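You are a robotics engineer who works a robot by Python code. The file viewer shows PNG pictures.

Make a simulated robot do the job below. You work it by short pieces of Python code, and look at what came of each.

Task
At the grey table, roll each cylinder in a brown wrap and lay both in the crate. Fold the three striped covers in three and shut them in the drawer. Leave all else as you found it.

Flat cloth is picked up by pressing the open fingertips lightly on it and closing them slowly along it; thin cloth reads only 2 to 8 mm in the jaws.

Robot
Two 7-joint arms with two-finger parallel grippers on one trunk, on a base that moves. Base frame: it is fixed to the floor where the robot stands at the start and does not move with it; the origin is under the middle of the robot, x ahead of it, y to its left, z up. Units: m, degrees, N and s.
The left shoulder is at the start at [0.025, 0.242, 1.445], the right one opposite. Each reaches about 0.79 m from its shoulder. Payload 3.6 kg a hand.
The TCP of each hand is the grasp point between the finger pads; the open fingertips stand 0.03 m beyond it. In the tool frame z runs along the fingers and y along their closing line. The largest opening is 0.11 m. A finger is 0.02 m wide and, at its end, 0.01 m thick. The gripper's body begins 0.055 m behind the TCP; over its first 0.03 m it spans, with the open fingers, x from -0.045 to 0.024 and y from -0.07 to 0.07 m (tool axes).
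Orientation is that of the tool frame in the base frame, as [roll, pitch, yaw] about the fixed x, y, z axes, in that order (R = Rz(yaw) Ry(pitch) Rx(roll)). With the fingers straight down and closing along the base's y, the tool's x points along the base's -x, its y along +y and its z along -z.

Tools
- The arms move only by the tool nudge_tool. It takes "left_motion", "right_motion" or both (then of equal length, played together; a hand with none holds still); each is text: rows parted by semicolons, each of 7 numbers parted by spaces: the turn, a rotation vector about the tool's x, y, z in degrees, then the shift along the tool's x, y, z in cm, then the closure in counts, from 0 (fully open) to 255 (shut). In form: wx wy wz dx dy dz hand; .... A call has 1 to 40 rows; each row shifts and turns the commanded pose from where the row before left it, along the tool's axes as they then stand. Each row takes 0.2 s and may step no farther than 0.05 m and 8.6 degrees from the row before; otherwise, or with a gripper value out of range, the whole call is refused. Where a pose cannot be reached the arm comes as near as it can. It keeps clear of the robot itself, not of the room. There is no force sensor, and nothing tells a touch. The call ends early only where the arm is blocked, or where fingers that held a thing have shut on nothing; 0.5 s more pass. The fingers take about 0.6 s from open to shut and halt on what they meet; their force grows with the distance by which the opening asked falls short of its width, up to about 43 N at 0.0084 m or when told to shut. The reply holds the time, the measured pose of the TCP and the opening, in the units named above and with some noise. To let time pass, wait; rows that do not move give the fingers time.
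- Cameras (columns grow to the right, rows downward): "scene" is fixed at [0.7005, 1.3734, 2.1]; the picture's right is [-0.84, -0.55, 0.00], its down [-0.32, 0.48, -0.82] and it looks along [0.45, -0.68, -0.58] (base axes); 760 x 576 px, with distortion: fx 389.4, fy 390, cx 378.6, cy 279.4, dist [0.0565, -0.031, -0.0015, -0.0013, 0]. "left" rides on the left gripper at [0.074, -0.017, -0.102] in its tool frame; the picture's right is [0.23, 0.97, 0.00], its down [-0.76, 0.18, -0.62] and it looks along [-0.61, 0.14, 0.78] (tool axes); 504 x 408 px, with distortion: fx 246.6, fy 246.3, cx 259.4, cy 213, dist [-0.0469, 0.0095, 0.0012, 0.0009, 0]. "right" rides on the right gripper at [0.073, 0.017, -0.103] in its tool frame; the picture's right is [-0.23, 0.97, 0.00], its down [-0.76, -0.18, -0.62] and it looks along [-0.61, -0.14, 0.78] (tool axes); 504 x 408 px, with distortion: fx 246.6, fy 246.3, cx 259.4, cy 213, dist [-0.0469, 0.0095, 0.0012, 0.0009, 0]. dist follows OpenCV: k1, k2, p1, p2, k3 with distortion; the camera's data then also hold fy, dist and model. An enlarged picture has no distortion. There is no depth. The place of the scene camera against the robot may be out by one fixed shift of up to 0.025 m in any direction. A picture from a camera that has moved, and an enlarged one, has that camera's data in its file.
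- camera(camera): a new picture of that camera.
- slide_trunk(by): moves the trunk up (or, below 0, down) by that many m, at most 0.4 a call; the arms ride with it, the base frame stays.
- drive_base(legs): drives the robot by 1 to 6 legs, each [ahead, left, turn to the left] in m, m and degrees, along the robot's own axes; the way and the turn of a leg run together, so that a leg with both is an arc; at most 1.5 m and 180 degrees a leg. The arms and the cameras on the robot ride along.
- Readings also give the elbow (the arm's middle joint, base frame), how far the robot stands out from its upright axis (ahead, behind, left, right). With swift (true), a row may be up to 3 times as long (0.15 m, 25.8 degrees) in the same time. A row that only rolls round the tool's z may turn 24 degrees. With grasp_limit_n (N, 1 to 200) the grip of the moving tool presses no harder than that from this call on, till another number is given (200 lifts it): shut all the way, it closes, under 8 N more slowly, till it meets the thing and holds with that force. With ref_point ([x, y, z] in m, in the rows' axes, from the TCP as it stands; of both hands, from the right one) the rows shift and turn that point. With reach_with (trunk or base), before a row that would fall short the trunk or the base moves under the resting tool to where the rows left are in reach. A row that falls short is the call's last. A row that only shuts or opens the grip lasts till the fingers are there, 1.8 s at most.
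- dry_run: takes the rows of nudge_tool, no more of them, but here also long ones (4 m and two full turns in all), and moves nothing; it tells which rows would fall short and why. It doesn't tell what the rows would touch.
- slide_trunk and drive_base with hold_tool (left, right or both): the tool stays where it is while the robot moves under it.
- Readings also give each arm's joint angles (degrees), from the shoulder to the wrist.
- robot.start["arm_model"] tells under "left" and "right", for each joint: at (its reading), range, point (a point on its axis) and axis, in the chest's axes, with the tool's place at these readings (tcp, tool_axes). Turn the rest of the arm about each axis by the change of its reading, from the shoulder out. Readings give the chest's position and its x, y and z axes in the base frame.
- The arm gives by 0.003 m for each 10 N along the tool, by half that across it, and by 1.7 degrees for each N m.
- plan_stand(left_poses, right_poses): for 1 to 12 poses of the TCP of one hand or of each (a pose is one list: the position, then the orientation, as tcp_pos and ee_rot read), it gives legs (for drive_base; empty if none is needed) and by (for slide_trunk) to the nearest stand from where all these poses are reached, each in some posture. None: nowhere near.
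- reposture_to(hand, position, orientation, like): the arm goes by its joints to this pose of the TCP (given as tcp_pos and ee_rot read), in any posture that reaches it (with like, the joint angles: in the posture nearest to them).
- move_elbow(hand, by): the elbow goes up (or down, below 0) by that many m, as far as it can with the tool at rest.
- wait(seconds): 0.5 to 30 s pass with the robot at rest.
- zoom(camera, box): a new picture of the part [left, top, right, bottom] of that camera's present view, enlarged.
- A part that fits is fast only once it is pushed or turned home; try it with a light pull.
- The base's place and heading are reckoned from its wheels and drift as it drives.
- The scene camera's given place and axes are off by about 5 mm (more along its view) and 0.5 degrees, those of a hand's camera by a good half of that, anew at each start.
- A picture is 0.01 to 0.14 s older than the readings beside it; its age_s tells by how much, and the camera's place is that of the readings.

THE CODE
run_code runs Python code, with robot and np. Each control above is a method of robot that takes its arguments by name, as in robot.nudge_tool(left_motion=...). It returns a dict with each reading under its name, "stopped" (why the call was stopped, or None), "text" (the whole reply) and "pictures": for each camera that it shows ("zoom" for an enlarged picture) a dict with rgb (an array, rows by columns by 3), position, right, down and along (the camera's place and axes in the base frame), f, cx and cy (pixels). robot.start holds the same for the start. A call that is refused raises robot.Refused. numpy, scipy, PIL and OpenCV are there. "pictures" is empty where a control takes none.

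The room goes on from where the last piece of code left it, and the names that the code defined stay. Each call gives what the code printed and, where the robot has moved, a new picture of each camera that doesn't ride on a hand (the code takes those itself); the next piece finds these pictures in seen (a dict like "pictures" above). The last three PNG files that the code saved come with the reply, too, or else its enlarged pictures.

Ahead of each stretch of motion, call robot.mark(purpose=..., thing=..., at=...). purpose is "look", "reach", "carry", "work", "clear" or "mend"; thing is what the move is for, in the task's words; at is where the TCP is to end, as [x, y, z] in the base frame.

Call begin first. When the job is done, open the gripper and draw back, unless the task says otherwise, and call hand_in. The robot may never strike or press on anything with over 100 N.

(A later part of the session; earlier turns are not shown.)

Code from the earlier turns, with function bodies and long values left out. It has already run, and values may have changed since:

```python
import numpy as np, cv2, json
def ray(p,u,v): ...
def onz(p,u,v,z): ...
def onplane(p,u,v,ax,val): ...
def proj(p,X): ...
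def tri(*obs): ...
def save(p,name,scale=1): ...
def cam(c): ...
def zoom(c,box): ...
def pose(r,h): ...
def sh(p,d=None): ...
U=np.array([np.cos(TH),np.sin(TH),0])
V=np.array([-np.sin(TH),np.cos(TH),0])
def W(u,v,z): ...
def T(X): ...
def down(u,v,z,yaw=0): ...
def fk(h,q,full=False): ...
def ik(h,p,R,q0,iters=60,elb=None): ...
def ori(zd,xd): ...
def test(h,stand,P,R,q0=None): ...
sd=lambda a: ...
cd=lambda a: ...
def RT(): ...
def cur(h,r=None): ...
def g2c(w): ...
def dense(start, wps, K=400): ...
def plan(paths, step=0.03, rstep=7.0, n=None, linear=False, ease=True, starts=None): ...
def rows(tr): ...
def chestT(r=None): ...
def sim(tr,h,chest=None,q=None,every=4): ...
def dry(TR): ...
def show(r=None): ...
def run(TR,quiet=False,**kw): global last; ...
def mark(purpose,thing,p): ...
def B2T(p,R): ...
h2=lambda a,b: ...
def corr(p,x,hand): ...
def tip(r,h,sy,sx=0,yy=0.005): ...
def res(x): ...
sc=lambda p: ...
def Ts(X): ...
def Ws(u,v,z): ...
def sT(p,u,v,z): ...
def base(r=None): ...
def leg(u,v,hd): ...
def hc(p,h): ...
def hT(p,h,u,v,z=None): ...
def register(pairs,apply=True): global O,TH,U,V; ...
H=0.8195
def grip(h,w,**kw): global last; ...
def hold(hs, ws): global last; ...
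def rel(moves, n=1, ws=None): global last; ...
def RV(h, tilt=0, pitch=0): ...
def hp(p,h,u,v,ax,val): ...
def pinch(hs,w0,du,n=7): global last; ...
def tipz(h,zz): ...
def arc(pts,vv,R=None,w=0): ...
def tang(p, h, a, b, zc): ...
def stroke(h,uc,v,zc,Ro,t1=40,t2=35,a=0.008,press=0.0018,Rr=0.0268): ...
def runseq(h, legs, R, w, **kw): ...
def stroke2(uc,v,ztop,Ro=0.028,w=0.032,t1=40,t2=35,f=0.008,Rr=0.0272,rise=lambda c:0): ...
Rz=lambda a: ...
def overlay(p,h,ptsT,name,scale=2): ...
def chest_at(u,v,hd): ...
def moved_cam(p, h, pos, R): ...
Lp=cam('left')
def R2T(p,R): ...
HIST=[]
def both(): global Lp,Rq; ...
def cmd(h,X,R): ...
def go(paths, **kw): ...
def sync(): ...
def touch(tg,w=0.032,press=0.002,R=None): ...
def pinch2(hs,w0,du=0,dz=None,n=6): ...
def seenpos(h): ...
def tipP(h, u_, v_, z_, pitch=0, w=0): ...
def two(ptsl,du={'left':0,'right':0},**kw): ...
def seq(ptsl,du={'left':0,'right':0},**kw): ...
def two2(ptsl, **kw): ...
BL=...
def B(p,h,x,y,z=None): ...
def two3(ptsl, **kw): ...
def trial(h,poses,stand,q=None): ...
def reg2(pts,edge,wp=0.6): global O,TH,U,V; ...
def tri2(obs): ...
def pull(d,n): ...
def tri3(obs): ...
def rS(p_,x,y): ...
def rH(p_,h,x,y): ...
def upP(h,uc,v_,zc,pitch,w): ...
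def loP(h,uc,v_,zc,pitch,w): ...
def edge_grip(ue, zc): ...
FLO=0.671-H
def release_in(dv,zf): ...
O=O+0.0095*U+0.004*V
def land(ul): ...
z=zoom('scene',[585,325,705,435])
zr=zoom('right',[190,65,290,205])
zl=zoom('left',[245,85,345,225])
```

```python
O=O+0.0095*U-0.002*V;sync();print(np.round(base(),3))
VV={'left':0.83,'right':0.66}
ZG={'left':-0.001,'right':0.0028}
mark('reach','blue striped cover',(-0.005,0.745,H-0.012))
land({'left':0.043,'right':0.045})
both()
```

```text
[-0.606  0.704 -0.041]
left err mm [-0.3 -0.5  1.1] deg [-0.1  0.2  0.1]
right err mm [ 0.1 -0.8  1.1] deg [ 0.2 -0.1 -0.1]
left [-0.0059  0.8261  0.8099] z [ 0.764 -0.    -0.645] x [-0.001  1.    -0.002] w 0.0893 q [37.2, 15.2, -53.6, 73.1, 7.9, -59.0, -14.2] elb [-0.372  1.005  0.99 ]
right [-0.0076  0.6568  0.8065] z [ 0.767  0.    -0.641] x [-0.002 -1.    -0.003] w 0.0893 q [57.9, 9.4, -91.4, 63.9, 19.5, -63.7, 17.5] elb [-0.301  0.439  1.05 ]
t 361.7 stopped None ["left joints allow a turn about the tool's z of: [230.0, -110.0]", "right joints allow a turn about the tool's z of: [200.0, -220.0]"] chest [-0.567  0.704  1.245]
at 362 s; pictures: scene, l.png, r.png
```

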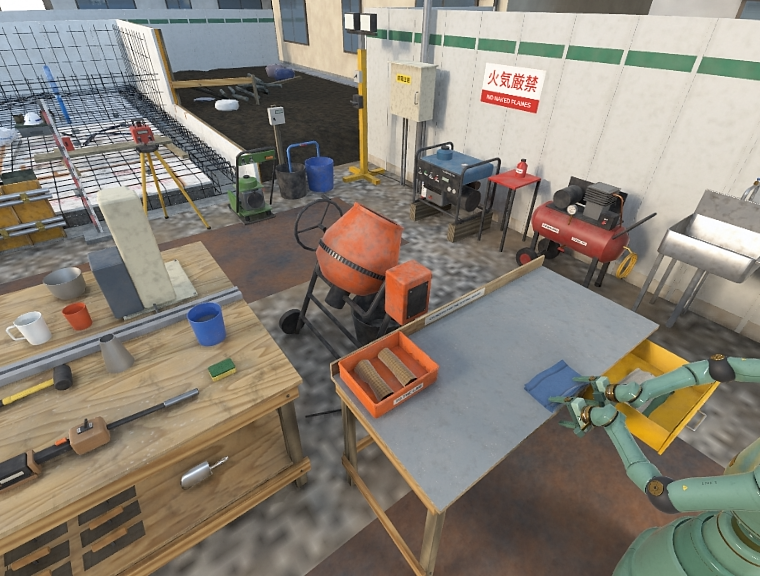

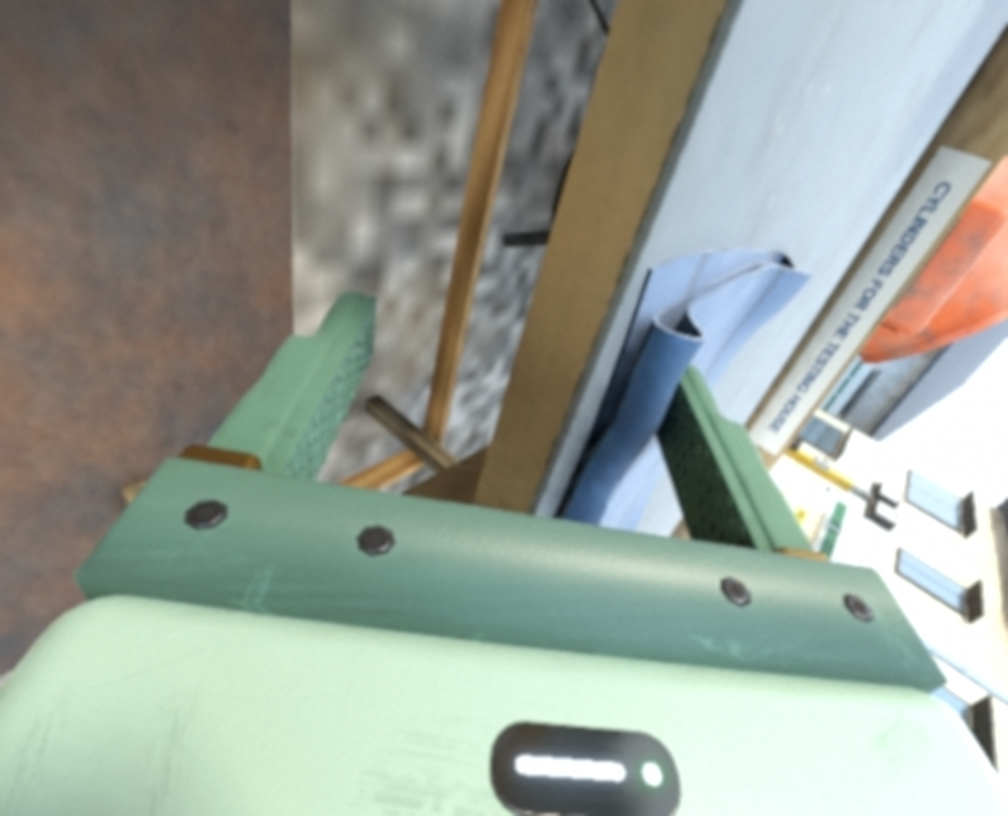

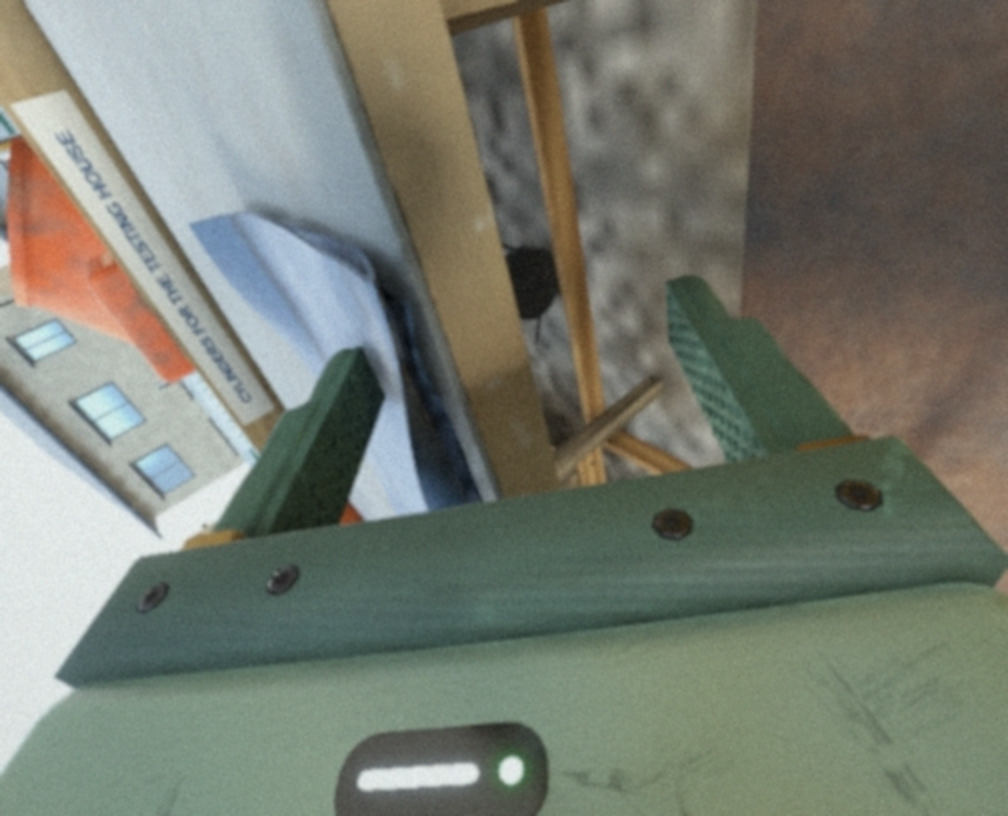

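```python
ZG={'left':-0.0016,'right':0.0021}
mark('work','blue striped cover',(-0.03,0.745,H+0.02))
go({'left':[upP('left',0.014,VV['left'],ZG['left'],50,0.088)],'right':[upP('right',0.017,VV['right'],ZG['right'],50,0.088)]},step=0.009)
both()
```

```text
left err mm [-0.3 -0.8  1. ] deg [ 0.  -0.3  0.1]
right err mm [ 0.1 -0.7  1.5] deg [ 0.3 -0.3 -0.1]
left [-0.0349  0.8258  0.8092] z [ 0.769  0.001 -0.639] x [-0.001  1.     0.   ] w 0.0893 q [32.6, 17.3, -53.0, 80.7, 5.9, -62.8, -11.9] elb [-0.394  1.016  0.979]
right [-0.0356  0.6569  0.8062] z [ 0.769  0.001 -0.639] x [-0.002 -1.    -0.005] w 0.0896 q [56.3, 12.4, -92.1, 71.9, 18.9, -69.8, 21.7] elb [-0.308  0.424  1.044]
t 363.4 stopped None ["left joints allow a turn about the tool's z of: [230.0, -110.0]", "right joints allow a turn about the tool's z of: [190.0, -230.0]"] chest [-0.567  0.704  1.245]
at 363 s; pictures: scene, l.png, r.png
```

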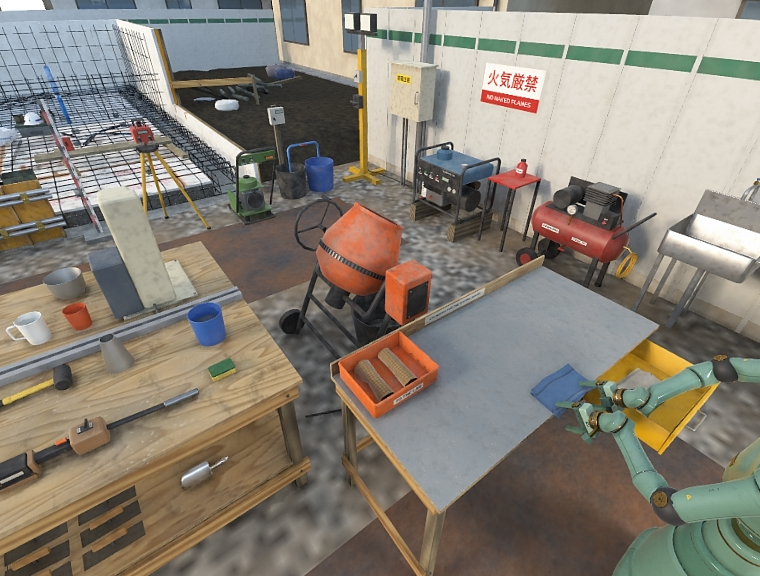

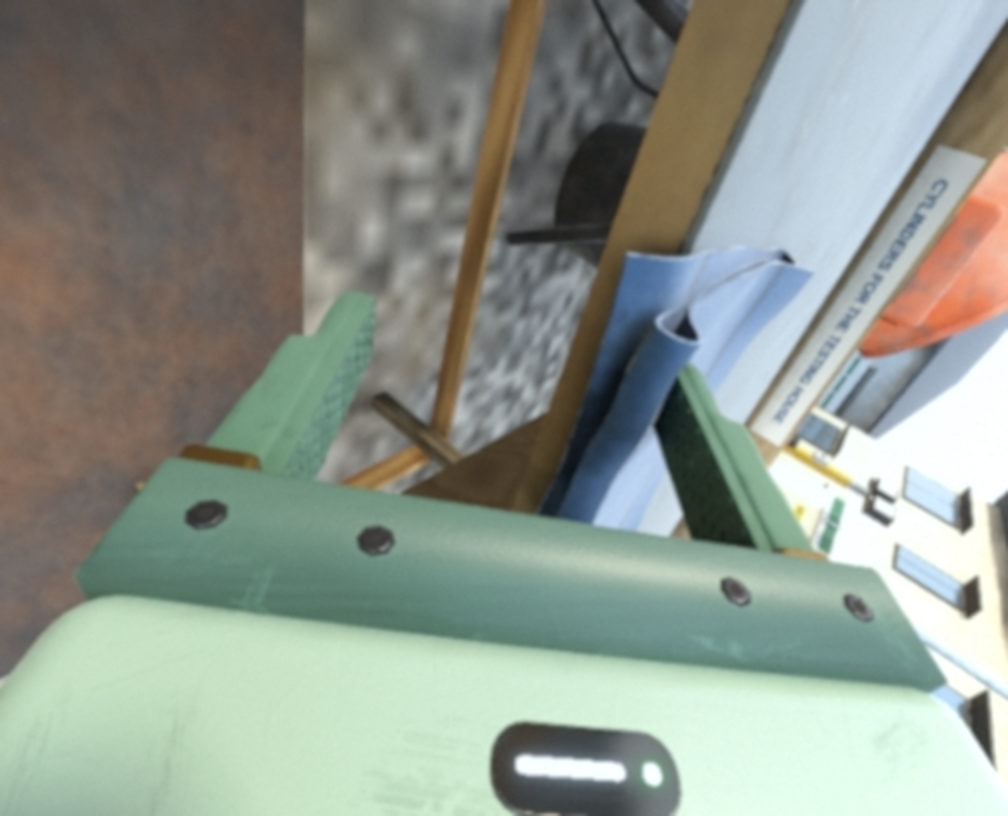

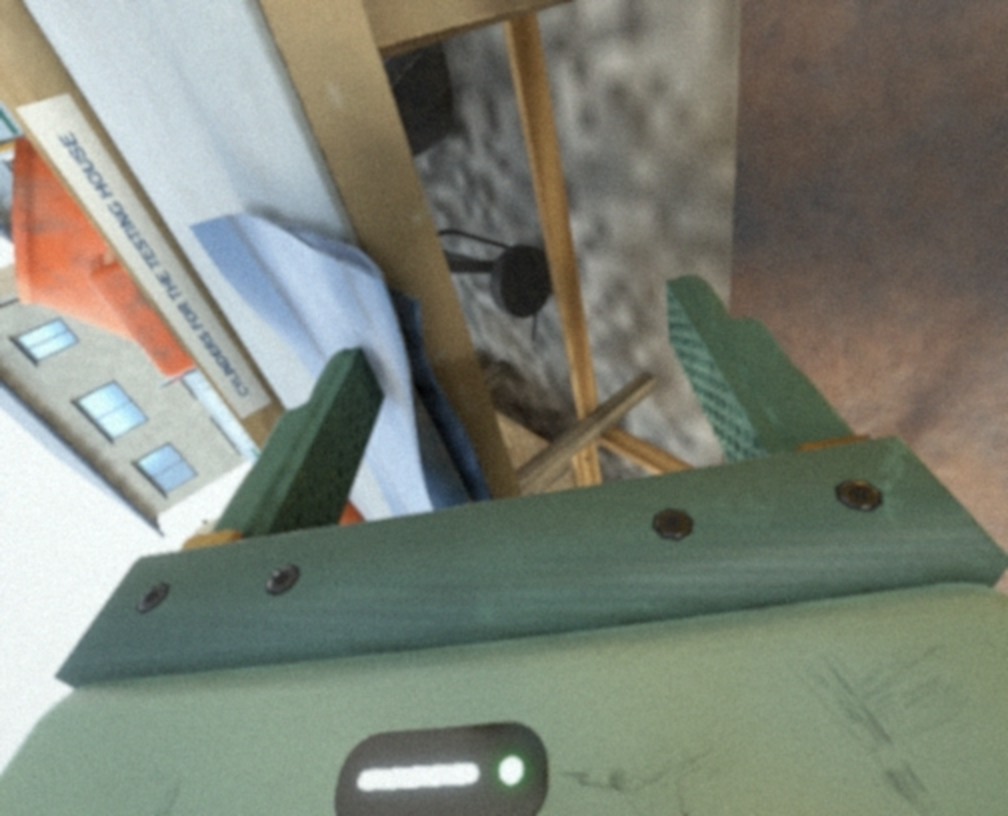

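```python
edge_grip({'left':-0.0015,'right':0.002},ZG)
both()
z=zoom('scene',[520,350,620,440]);save(z,'z.png')
```

```text
left err mm [ 0.2 -0.7  0.3] deg [ 0.   0.2 -0.2]
right err mm [-0.5 -0.3  0.3] deg [ 0.1 -0.2 -0.1]
left [-0.0299  0.8259  0.8415] z [ 0.881 -0.004 -0.473] x [0.004 1.    0.   ] w 0.0037 q [30.5, 18.9, -53.4, 84.7, -9.4, -59.0, -4.4] elb [-0.404  1.024  0.975]
right [-0.0301  0.6573  0.8373] z [ 0.885 -0.001 -0.466] x [-0.002 -1.    -0.002] w 0.0031 q [54.4, 13.6, -91.3, 75.6, 5.3, -74.5, 29.4] elb [-0.315  0.417  1.037]
t 366.2 stopped None ["left joints allow a turn about the tool's z of: [240.0, -110.0]", "right joints allow a turn about the tool's z of: [200.0, -240.0]"] chest [-0.567  0.704  1.245]
at 366 s; pictures: scene, l.png, r.png, z.png
```

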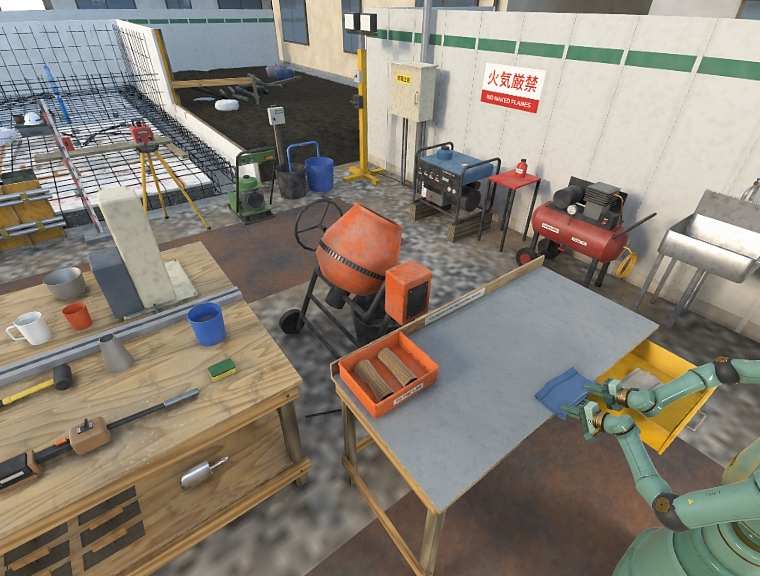

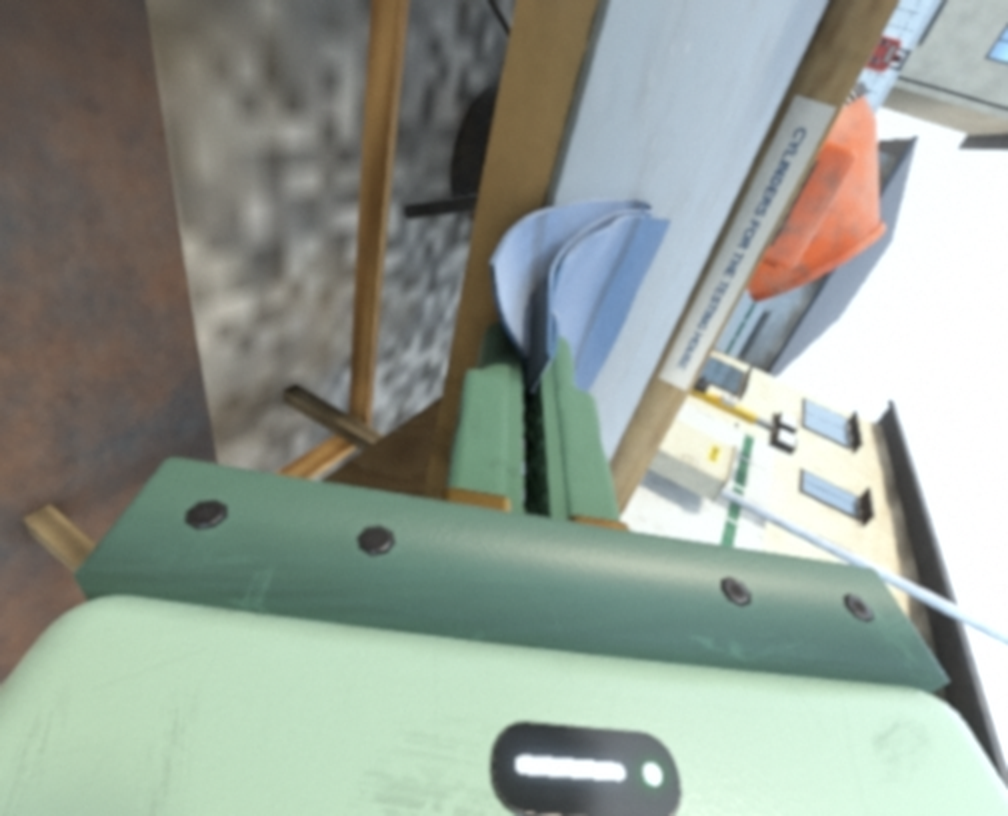

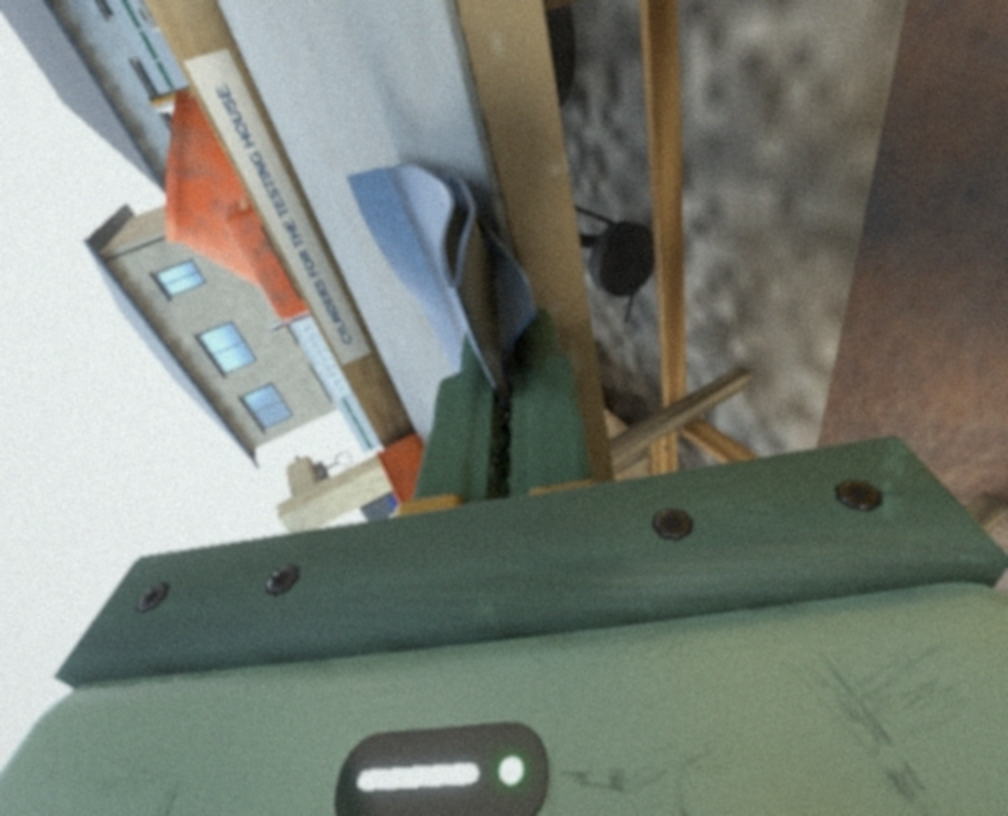

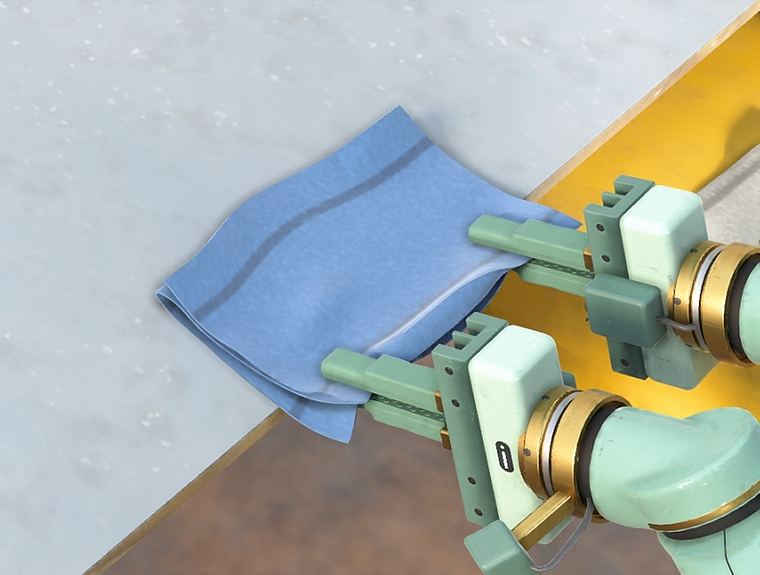

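```python
mark('carry','blue striped cover',(-0.16,0.335,0.73))
two3([(0.0,0.05,55,0,0.003,0,0.0),(0.0,0.118,45,0,0.002,0,-0.005),(-0.022,0.14,40,0,0,0,-0.07),(-0.05,0.125,38,0,0,0,-0.198)],step=0.024,quiet=True)
last=robot.drive_base(legs=[leg(-0.60,0.492,0)]);sync();show();print(base())
both()
z=zoom('scene',[585,305,705,425]);save(z,'z.png')
```

```text
left [-0.0576  0.4173  0.972 ] z [ 0.616  0.001 -0.788] x [-0.005  1.    -0.002] w 0.0034 q [46.4, -13.0, -49.8, 79.9, 30.1, -111.6, -3.0] elb [-0.332  0.642  1.028]
right [-0.0627  0.2491  0.9661] z [ 0.614  0.001 -0.789] x [ 0.001 -1.     0.   ] w 0.0031 q [62.8, 52.5, -72.9, 112.9, 58.3, -82.7, -1.8] elb [-0.356  0.02   1.134]
t 372.3 stopped None [] chest [-0.559  0.491  1.244]
(np.float64(-0.596437393824574), np.float64(0.48882188330377885), np.float64(0.3591164418619357))
at 373 s; pictures: scene, l.png, r.png, z.png
```

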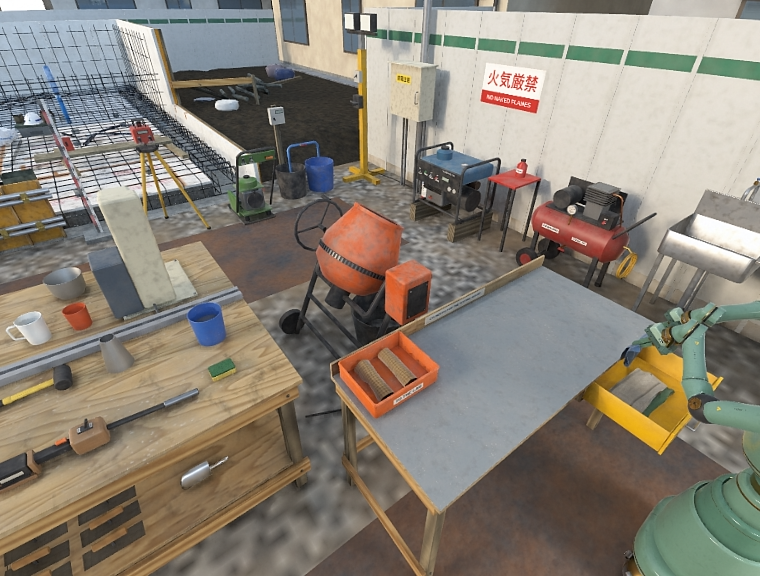

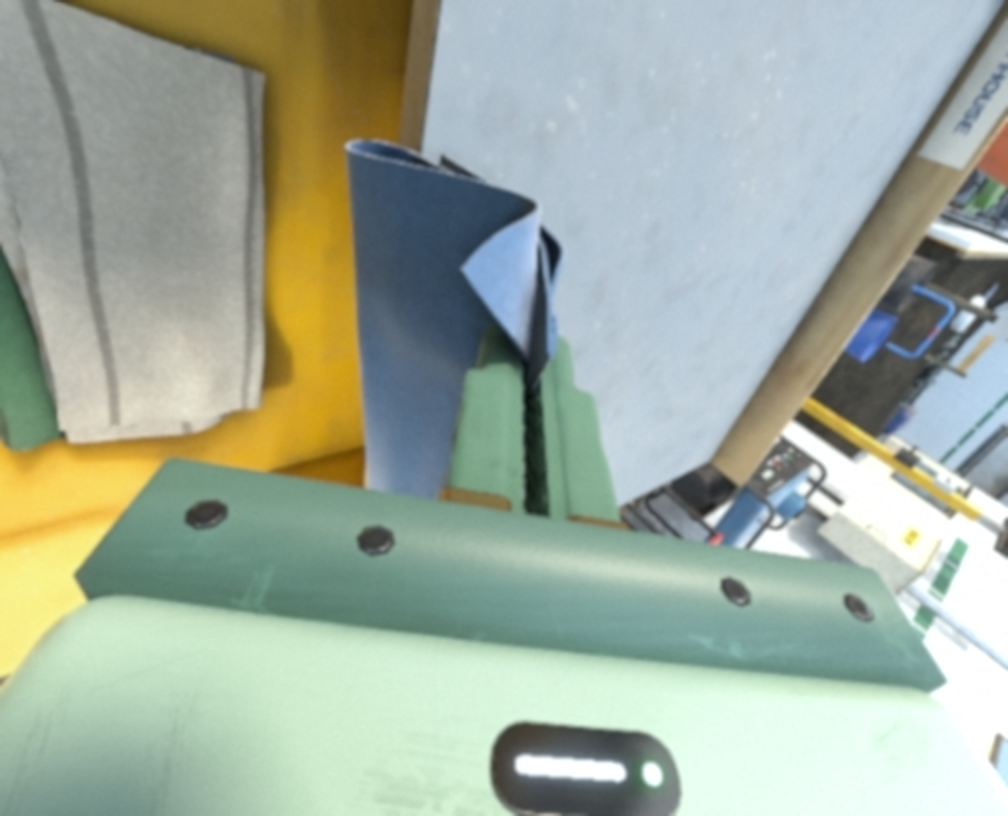

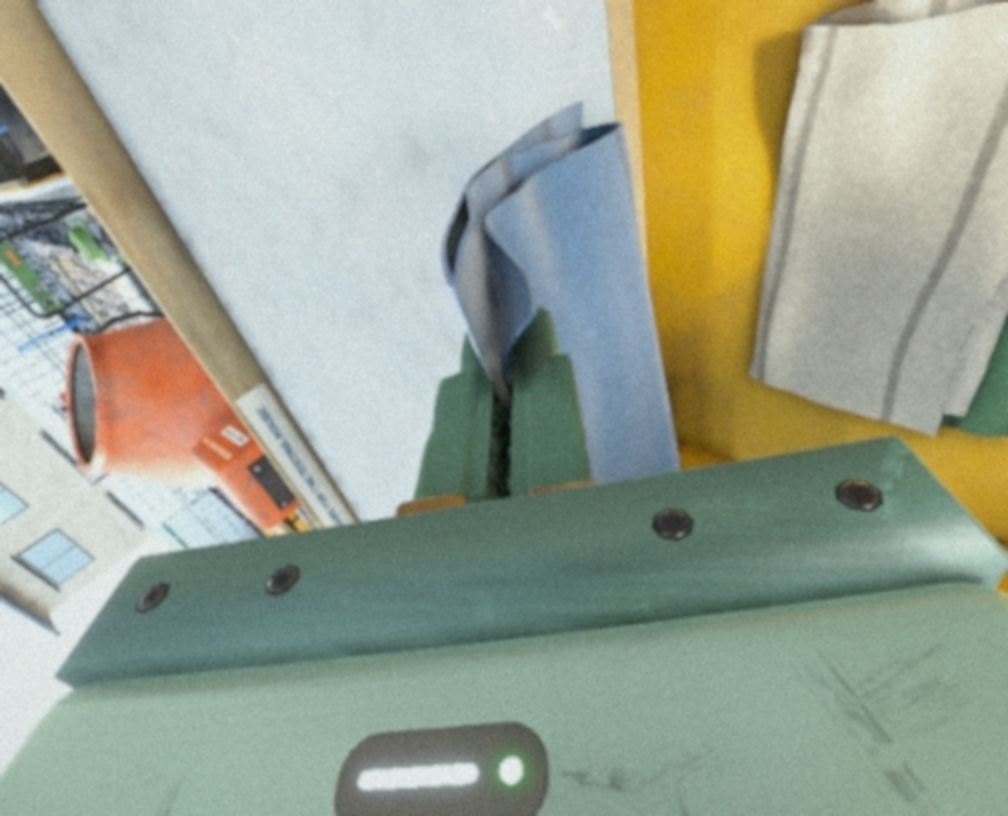

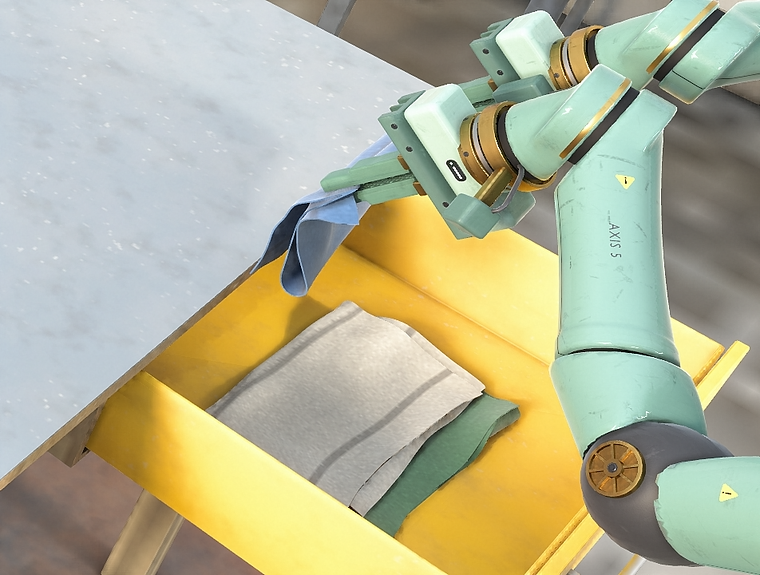

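```python
print('edge L',[hT(Lp,'l',*h2(*a),0.8195).round(3).tolist() for a in [(442,3),(421,150)]])
print('edge R',[hT(Rq,'r',*h2(*a),0.8185).round(3).tolist() for a in [(606,3),(615,118)]])
Lw,Rw,_=[x for x in HIST if abs(x[2]['left_width']-0.035)<0.003][-1]
print('white FL',hT(Lp,'l',*h2(264,73),0.685).round(3),'FR',hT(Rq,'r',*h2(802,26),0.685).round(3),'scene',sT(z,349,301,0.685).round(3),sT(z,486,390,0.69).round(3),sT(z,352,508,0.69).round(3))
print('loop',tri3([rH(Lp,'l',347,146),rS(z,297,295)]),'top edge',tri3([rH(Lp,'l',442,157),rS(z,252,273)]))
print(hT(Rq,'r',*h2(751,375),0.685).round(3),hT(Lp,'l',*h2(260,408),0.685).round(3))
```

```text
edge L [[-0.011, 0.502, 0.82], [-0.013, 0.448, 0.82]]
edge R [[-0.015, 0.175, 0.818], [-0.014, 0.215, 0.818]]
white FL [-0.041  0.452  0.685] FR [-0.054  0.205  0.685] scene [-0.044  0.212  0.685] [-0.174  0.227  0.69 ] [-0.164  0.462  0.69 ]
loop (array([-0.0557,  0.4536,  0.8532]), [4.5, 4.5]) top edge (array([-0.0155,  0.4515,  0.8468]), [2.4, 2.4])
[-0.038  0.435  0.685] [-0.06   0.214  0.685]
at 373 s; pictures: none, as the robot has not moved
```

```python
O=O-0.012*U-0.005*V;sync();print(np.round(base(),3))
VV={h:seenpos(h)[1] for h in VV};print(VV)
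dvb=0.335-(VV['left']+VV['right'])/2
two3([(-0.052,0.10,38,0,0,0,dvb/2),(-0.05,0.03,38,0,0,0,dvb),(-0.03,FLO+0.135,38,0,0,0,dvb)],step=0.022,quiet=True)
both()
LAYB=[(-0.034,0.120,37),(-0.05,0.108,36),(-0.077,0.092,34),(-0.108,0.068,31),(-0.134,0.044,29),(-0.147,0.031,28)]
two3([(a,FLO+b,c,0,0,0.001,dvb) for a,b,c in LAYB],step=0.013)
both()
z=zoom('scene',[585,325,705,435]);save(z,'z.png')
```

```text
[-0.584  0.494  0.359]
{'left': np.float64(0.4256973359390983), 'right': np.float64(0.25649724171036203)}
left err mm [-0.9  0.5 -0.3] deg [-0.2 -0.2 -0.2]
right err mm [ 0.1  0.4 -0.5] deg [ 0.  -0.3  0.3]
left [-0.1584  0.4167  0.7317] z [ 0.473 -0.005 -0.881] x [ 0.004  1.    -0.003] w 0.0034 q [31.6, -9.5, -67.4, 61.1, 17.1, -81.3, 2.8] elb [-0.387  0.661  0.974]
right [-0.163   0.2484  0.7272] z [ 0.474  0.002 -0.88 ] x [ 0.005 -1.     0.   ] w 0.0031 q [38.5, 46.8, -82.2, 96.8, 29.0, -60.2, 2.6] elb [-0.396  0.048  1.047]
t 378.6 stopped None ["left joints allow a turn about the tool's z of: [210.0, -10.0]", "right joints allow a turn about the tool's z of: [240.0, -220.0]"] chest [-0.548  0.496  1.244]
at 379 s; pictures: scene, l.png, r.png, z.png
```

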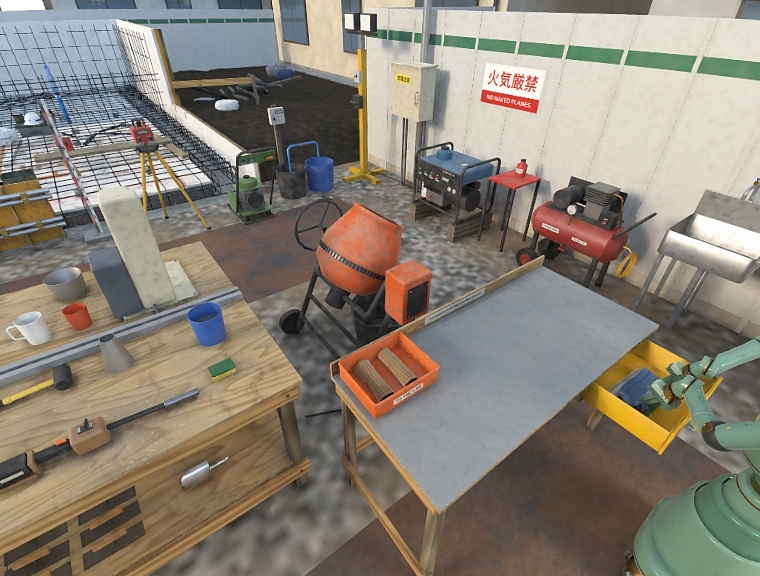

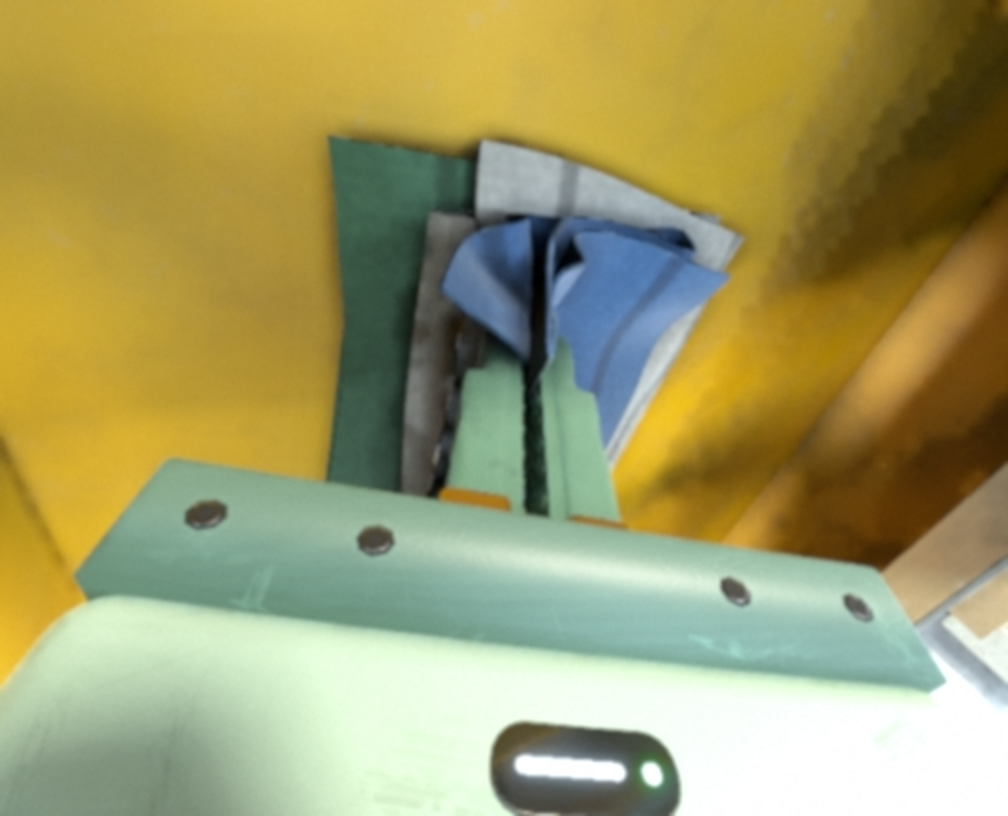

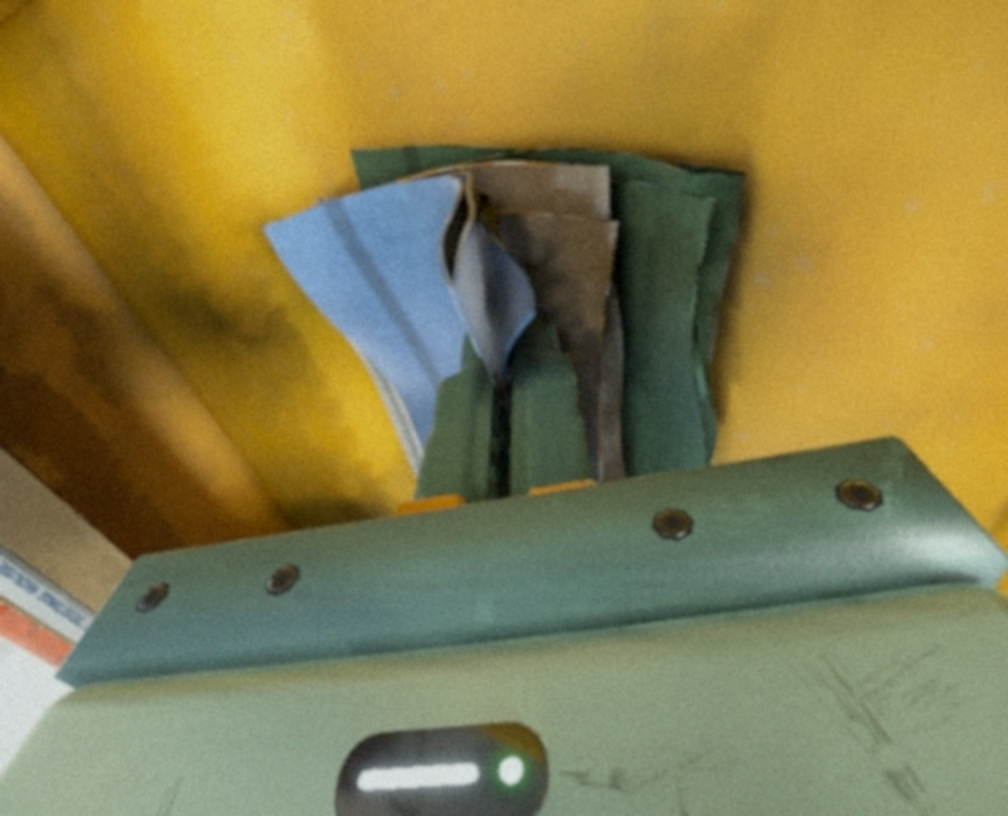

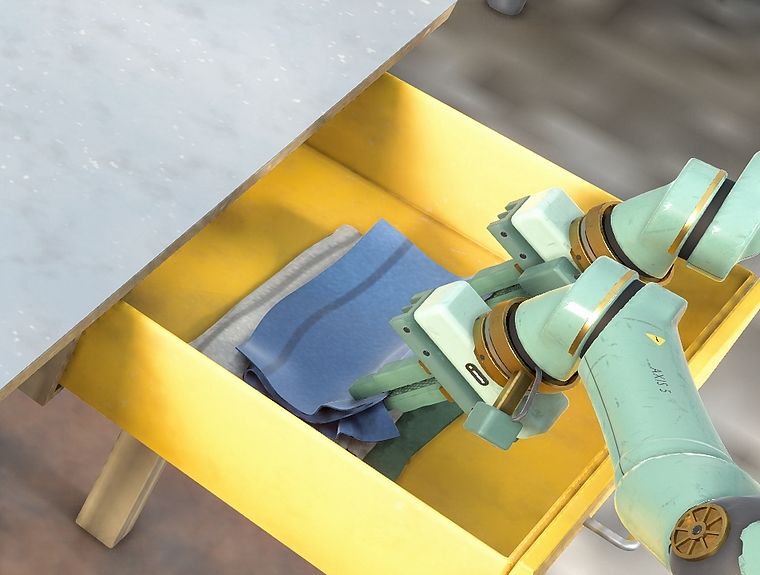

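```python
zl=zoom('left',[190,90,380,250]);zr=zoom('right',[125,70,330,240]);save(zl,'zl.png',2);save(zr,'zr.png',2)
z=zoom('scene',[615,365,665,415]);save(z,'z.png')
```

```text
at 379 s; pictures: zl.png, zr.png, z.png
```

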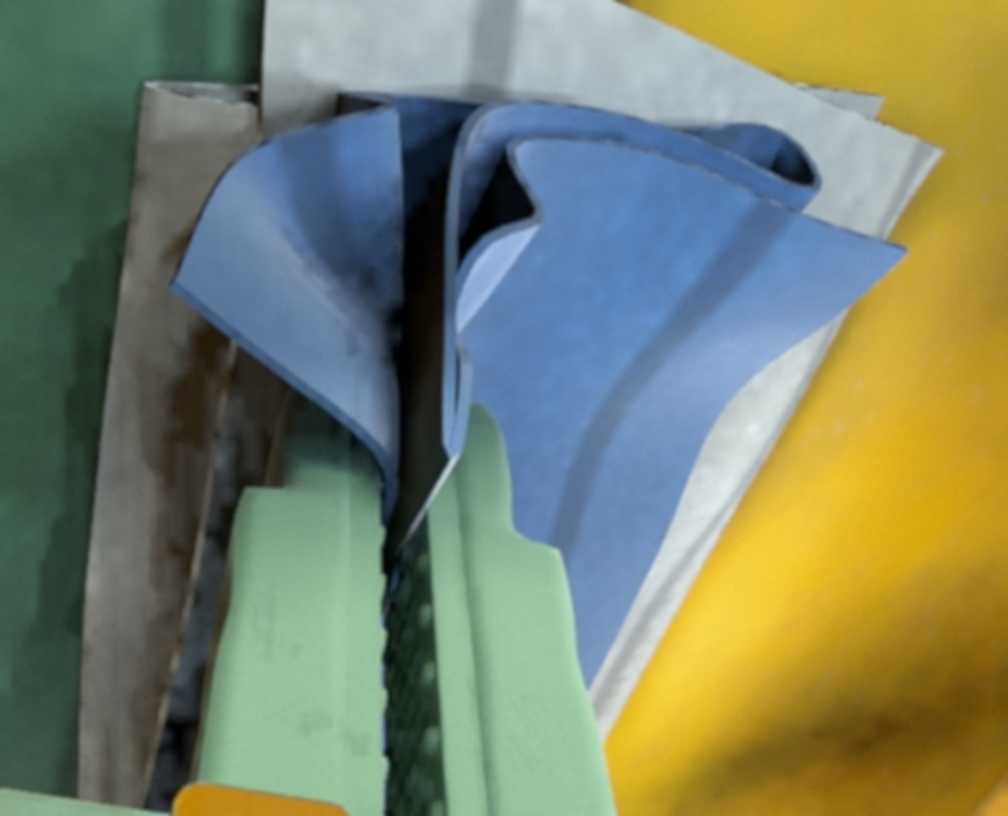

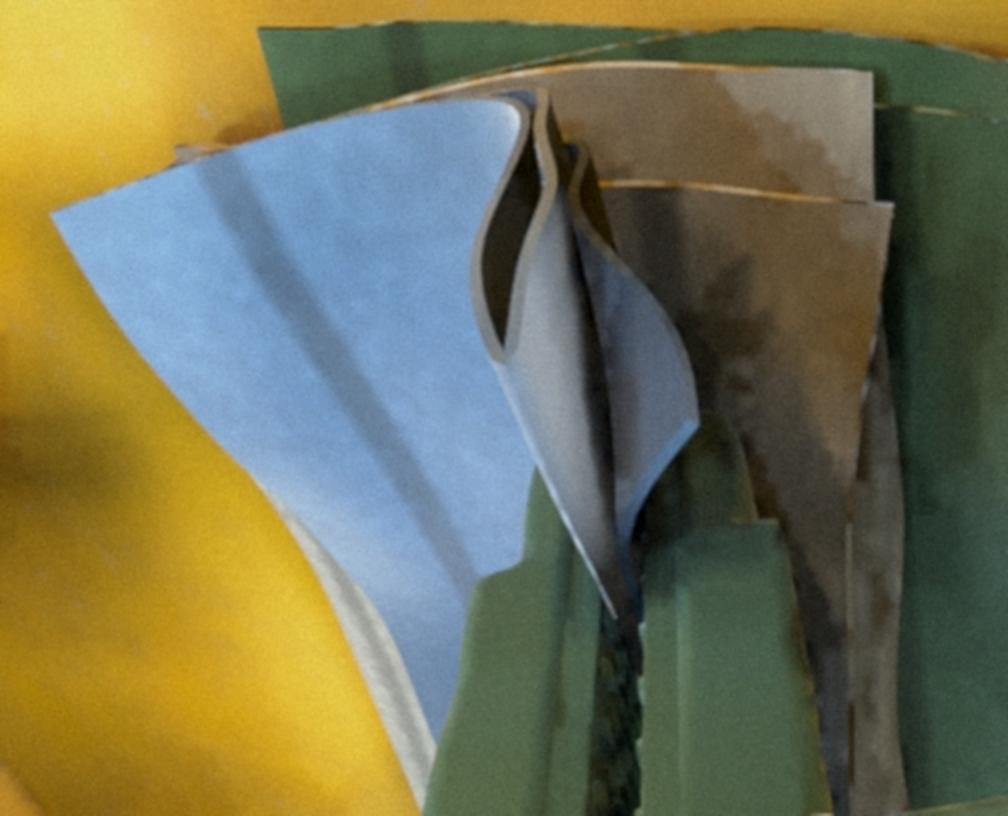

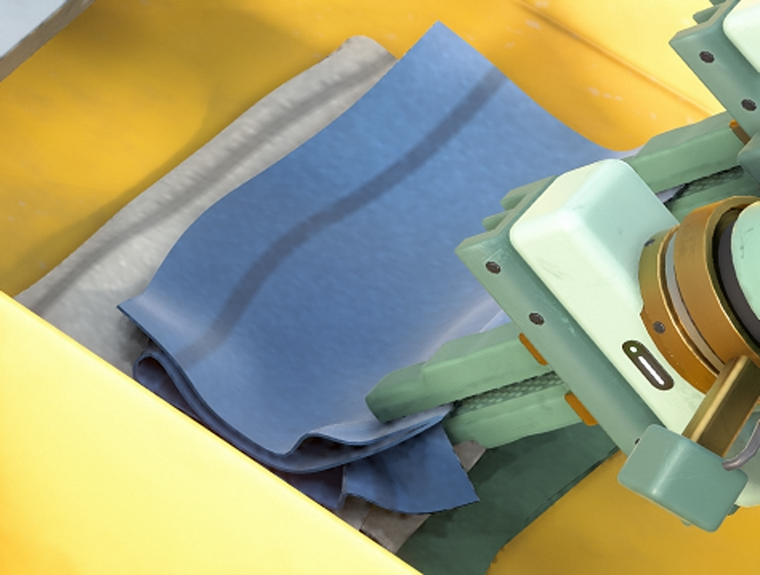

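```python
mark('clear','blue striped cover',(-0.16,0.335,0.80))
two3([(-0.152,FLO+0.032,28,0,0,0.001,dvb)],n=1,ease=False,quiet=True)
two3([(-0.152+0.011*cd(28),FLO+0.032+0.011*sd(28),28,0.025,0,0.001,dvb)],n=3,ease=False,quiet=True)
two3([(-0.160,FLO+0.062,24,0.028,0,0,dvb),(-0.155,FLO+0.11,25,0.030,0,0,dvb)],step=0.014,quiet=True)
both()
z=zoom('scene',[585,325,705,435]);save(z,'z.png')
```

```text
at 383 s; pictures: scene, l.png, r.png, z.png
```

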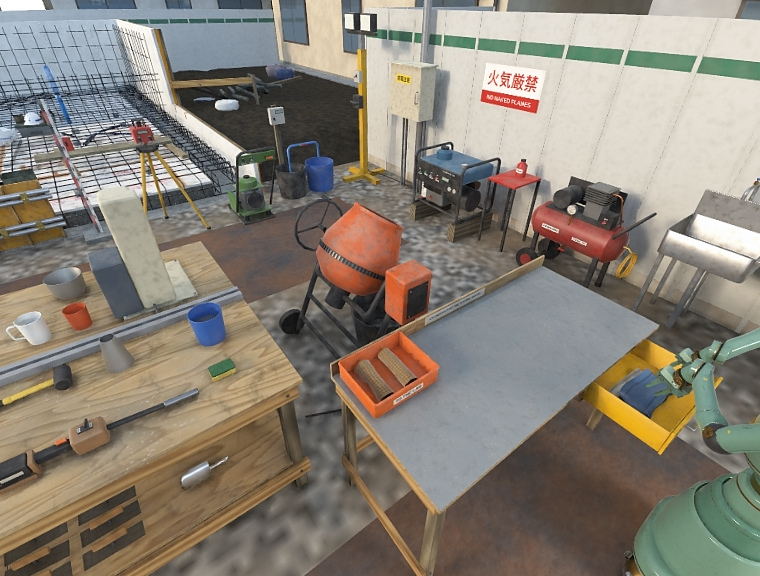

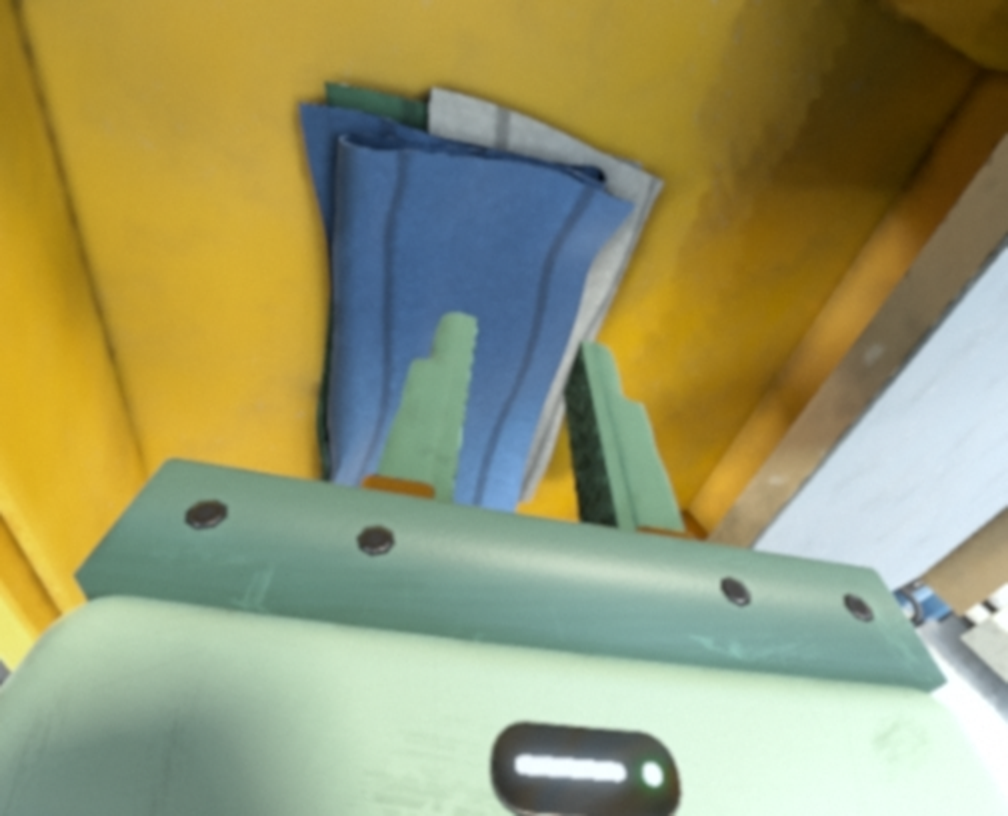

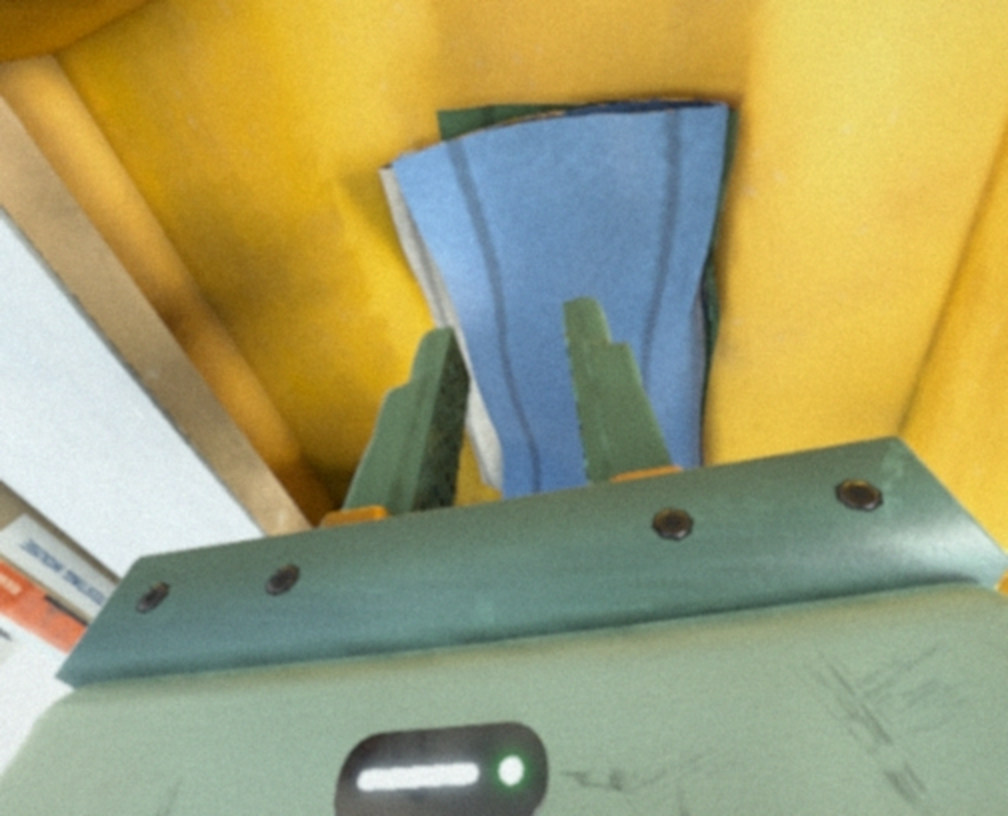

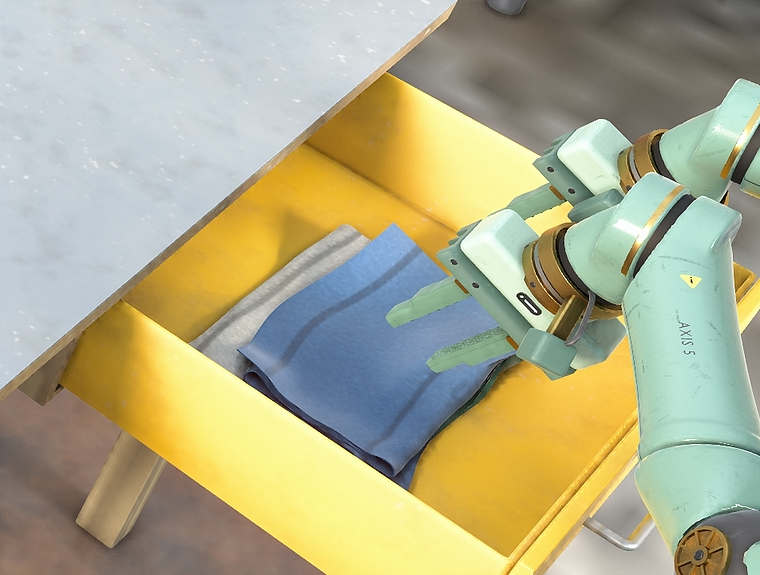

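```python
zl=zoom('left',[135,30,345,260]);save(zl,'zl.png',2)
vr=0.245
PR=[tipP('right',-0.19,vr,0.015,27,0.024),tipP('right',-0.29,vr-0.01,0.03,36,0.012),tipP('right',-0.335,vr-0.005,-0.015,48,0.0),tipP('right',-0.326,vr,-0.078,56,0.0)]
PL=[tipP('left',-0.16,0.44,0.02,25,0.035),tipP('left',-0.17,0.52,0.07,20,0.045),tipP('left',-0.18,0.60,0.09,15,0.055),tipP('left',-0.19,0.66,0.10,10,0.06)]
mark('reach','drawer',(-0.35,vr,0.76))
r=go({'left':PL,'right':PR},step=0.028)
both()
z=zoom('scene',[585,325,735,465]);save(z,'z.png')
```

```text
left err mm [-0.2  0.7  0.4] deg [-0.   0.  -0.2]
right err mm [-0. -0.  0.] deg [-0.1 -0.   0.3]
left [-0.1914  0.6573  0.9518] z [ 0.174 -0.001 -0.985] x [0.004 1.    0.   ] w 0.0595 q [53.8, 40.1, -63.3, 124.6, 97.3, -126.5, 25.5] elb [-0.331  0.92   1.081]
right [-0.3522  0.2426  0.7557] z [ 0.829  0.003 -0.559] x [ 0.005 -1.     0.002] w 0.0 q [11.6, 55.3, -94.0, 112.9, -31.8, -86.9, 53.4] elb [-0.508  0.014  1.041]
t 387.4 stopped None ["left joints allow a turn about the tool's z of: [210.0, -140.0]", "right joints allow a turn about the tool's z of: [320.0, -260.0]"] chest [-0.547  0.497  1.244]
at 387 s; pictures: scene, l.png, r.png, z.png
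```

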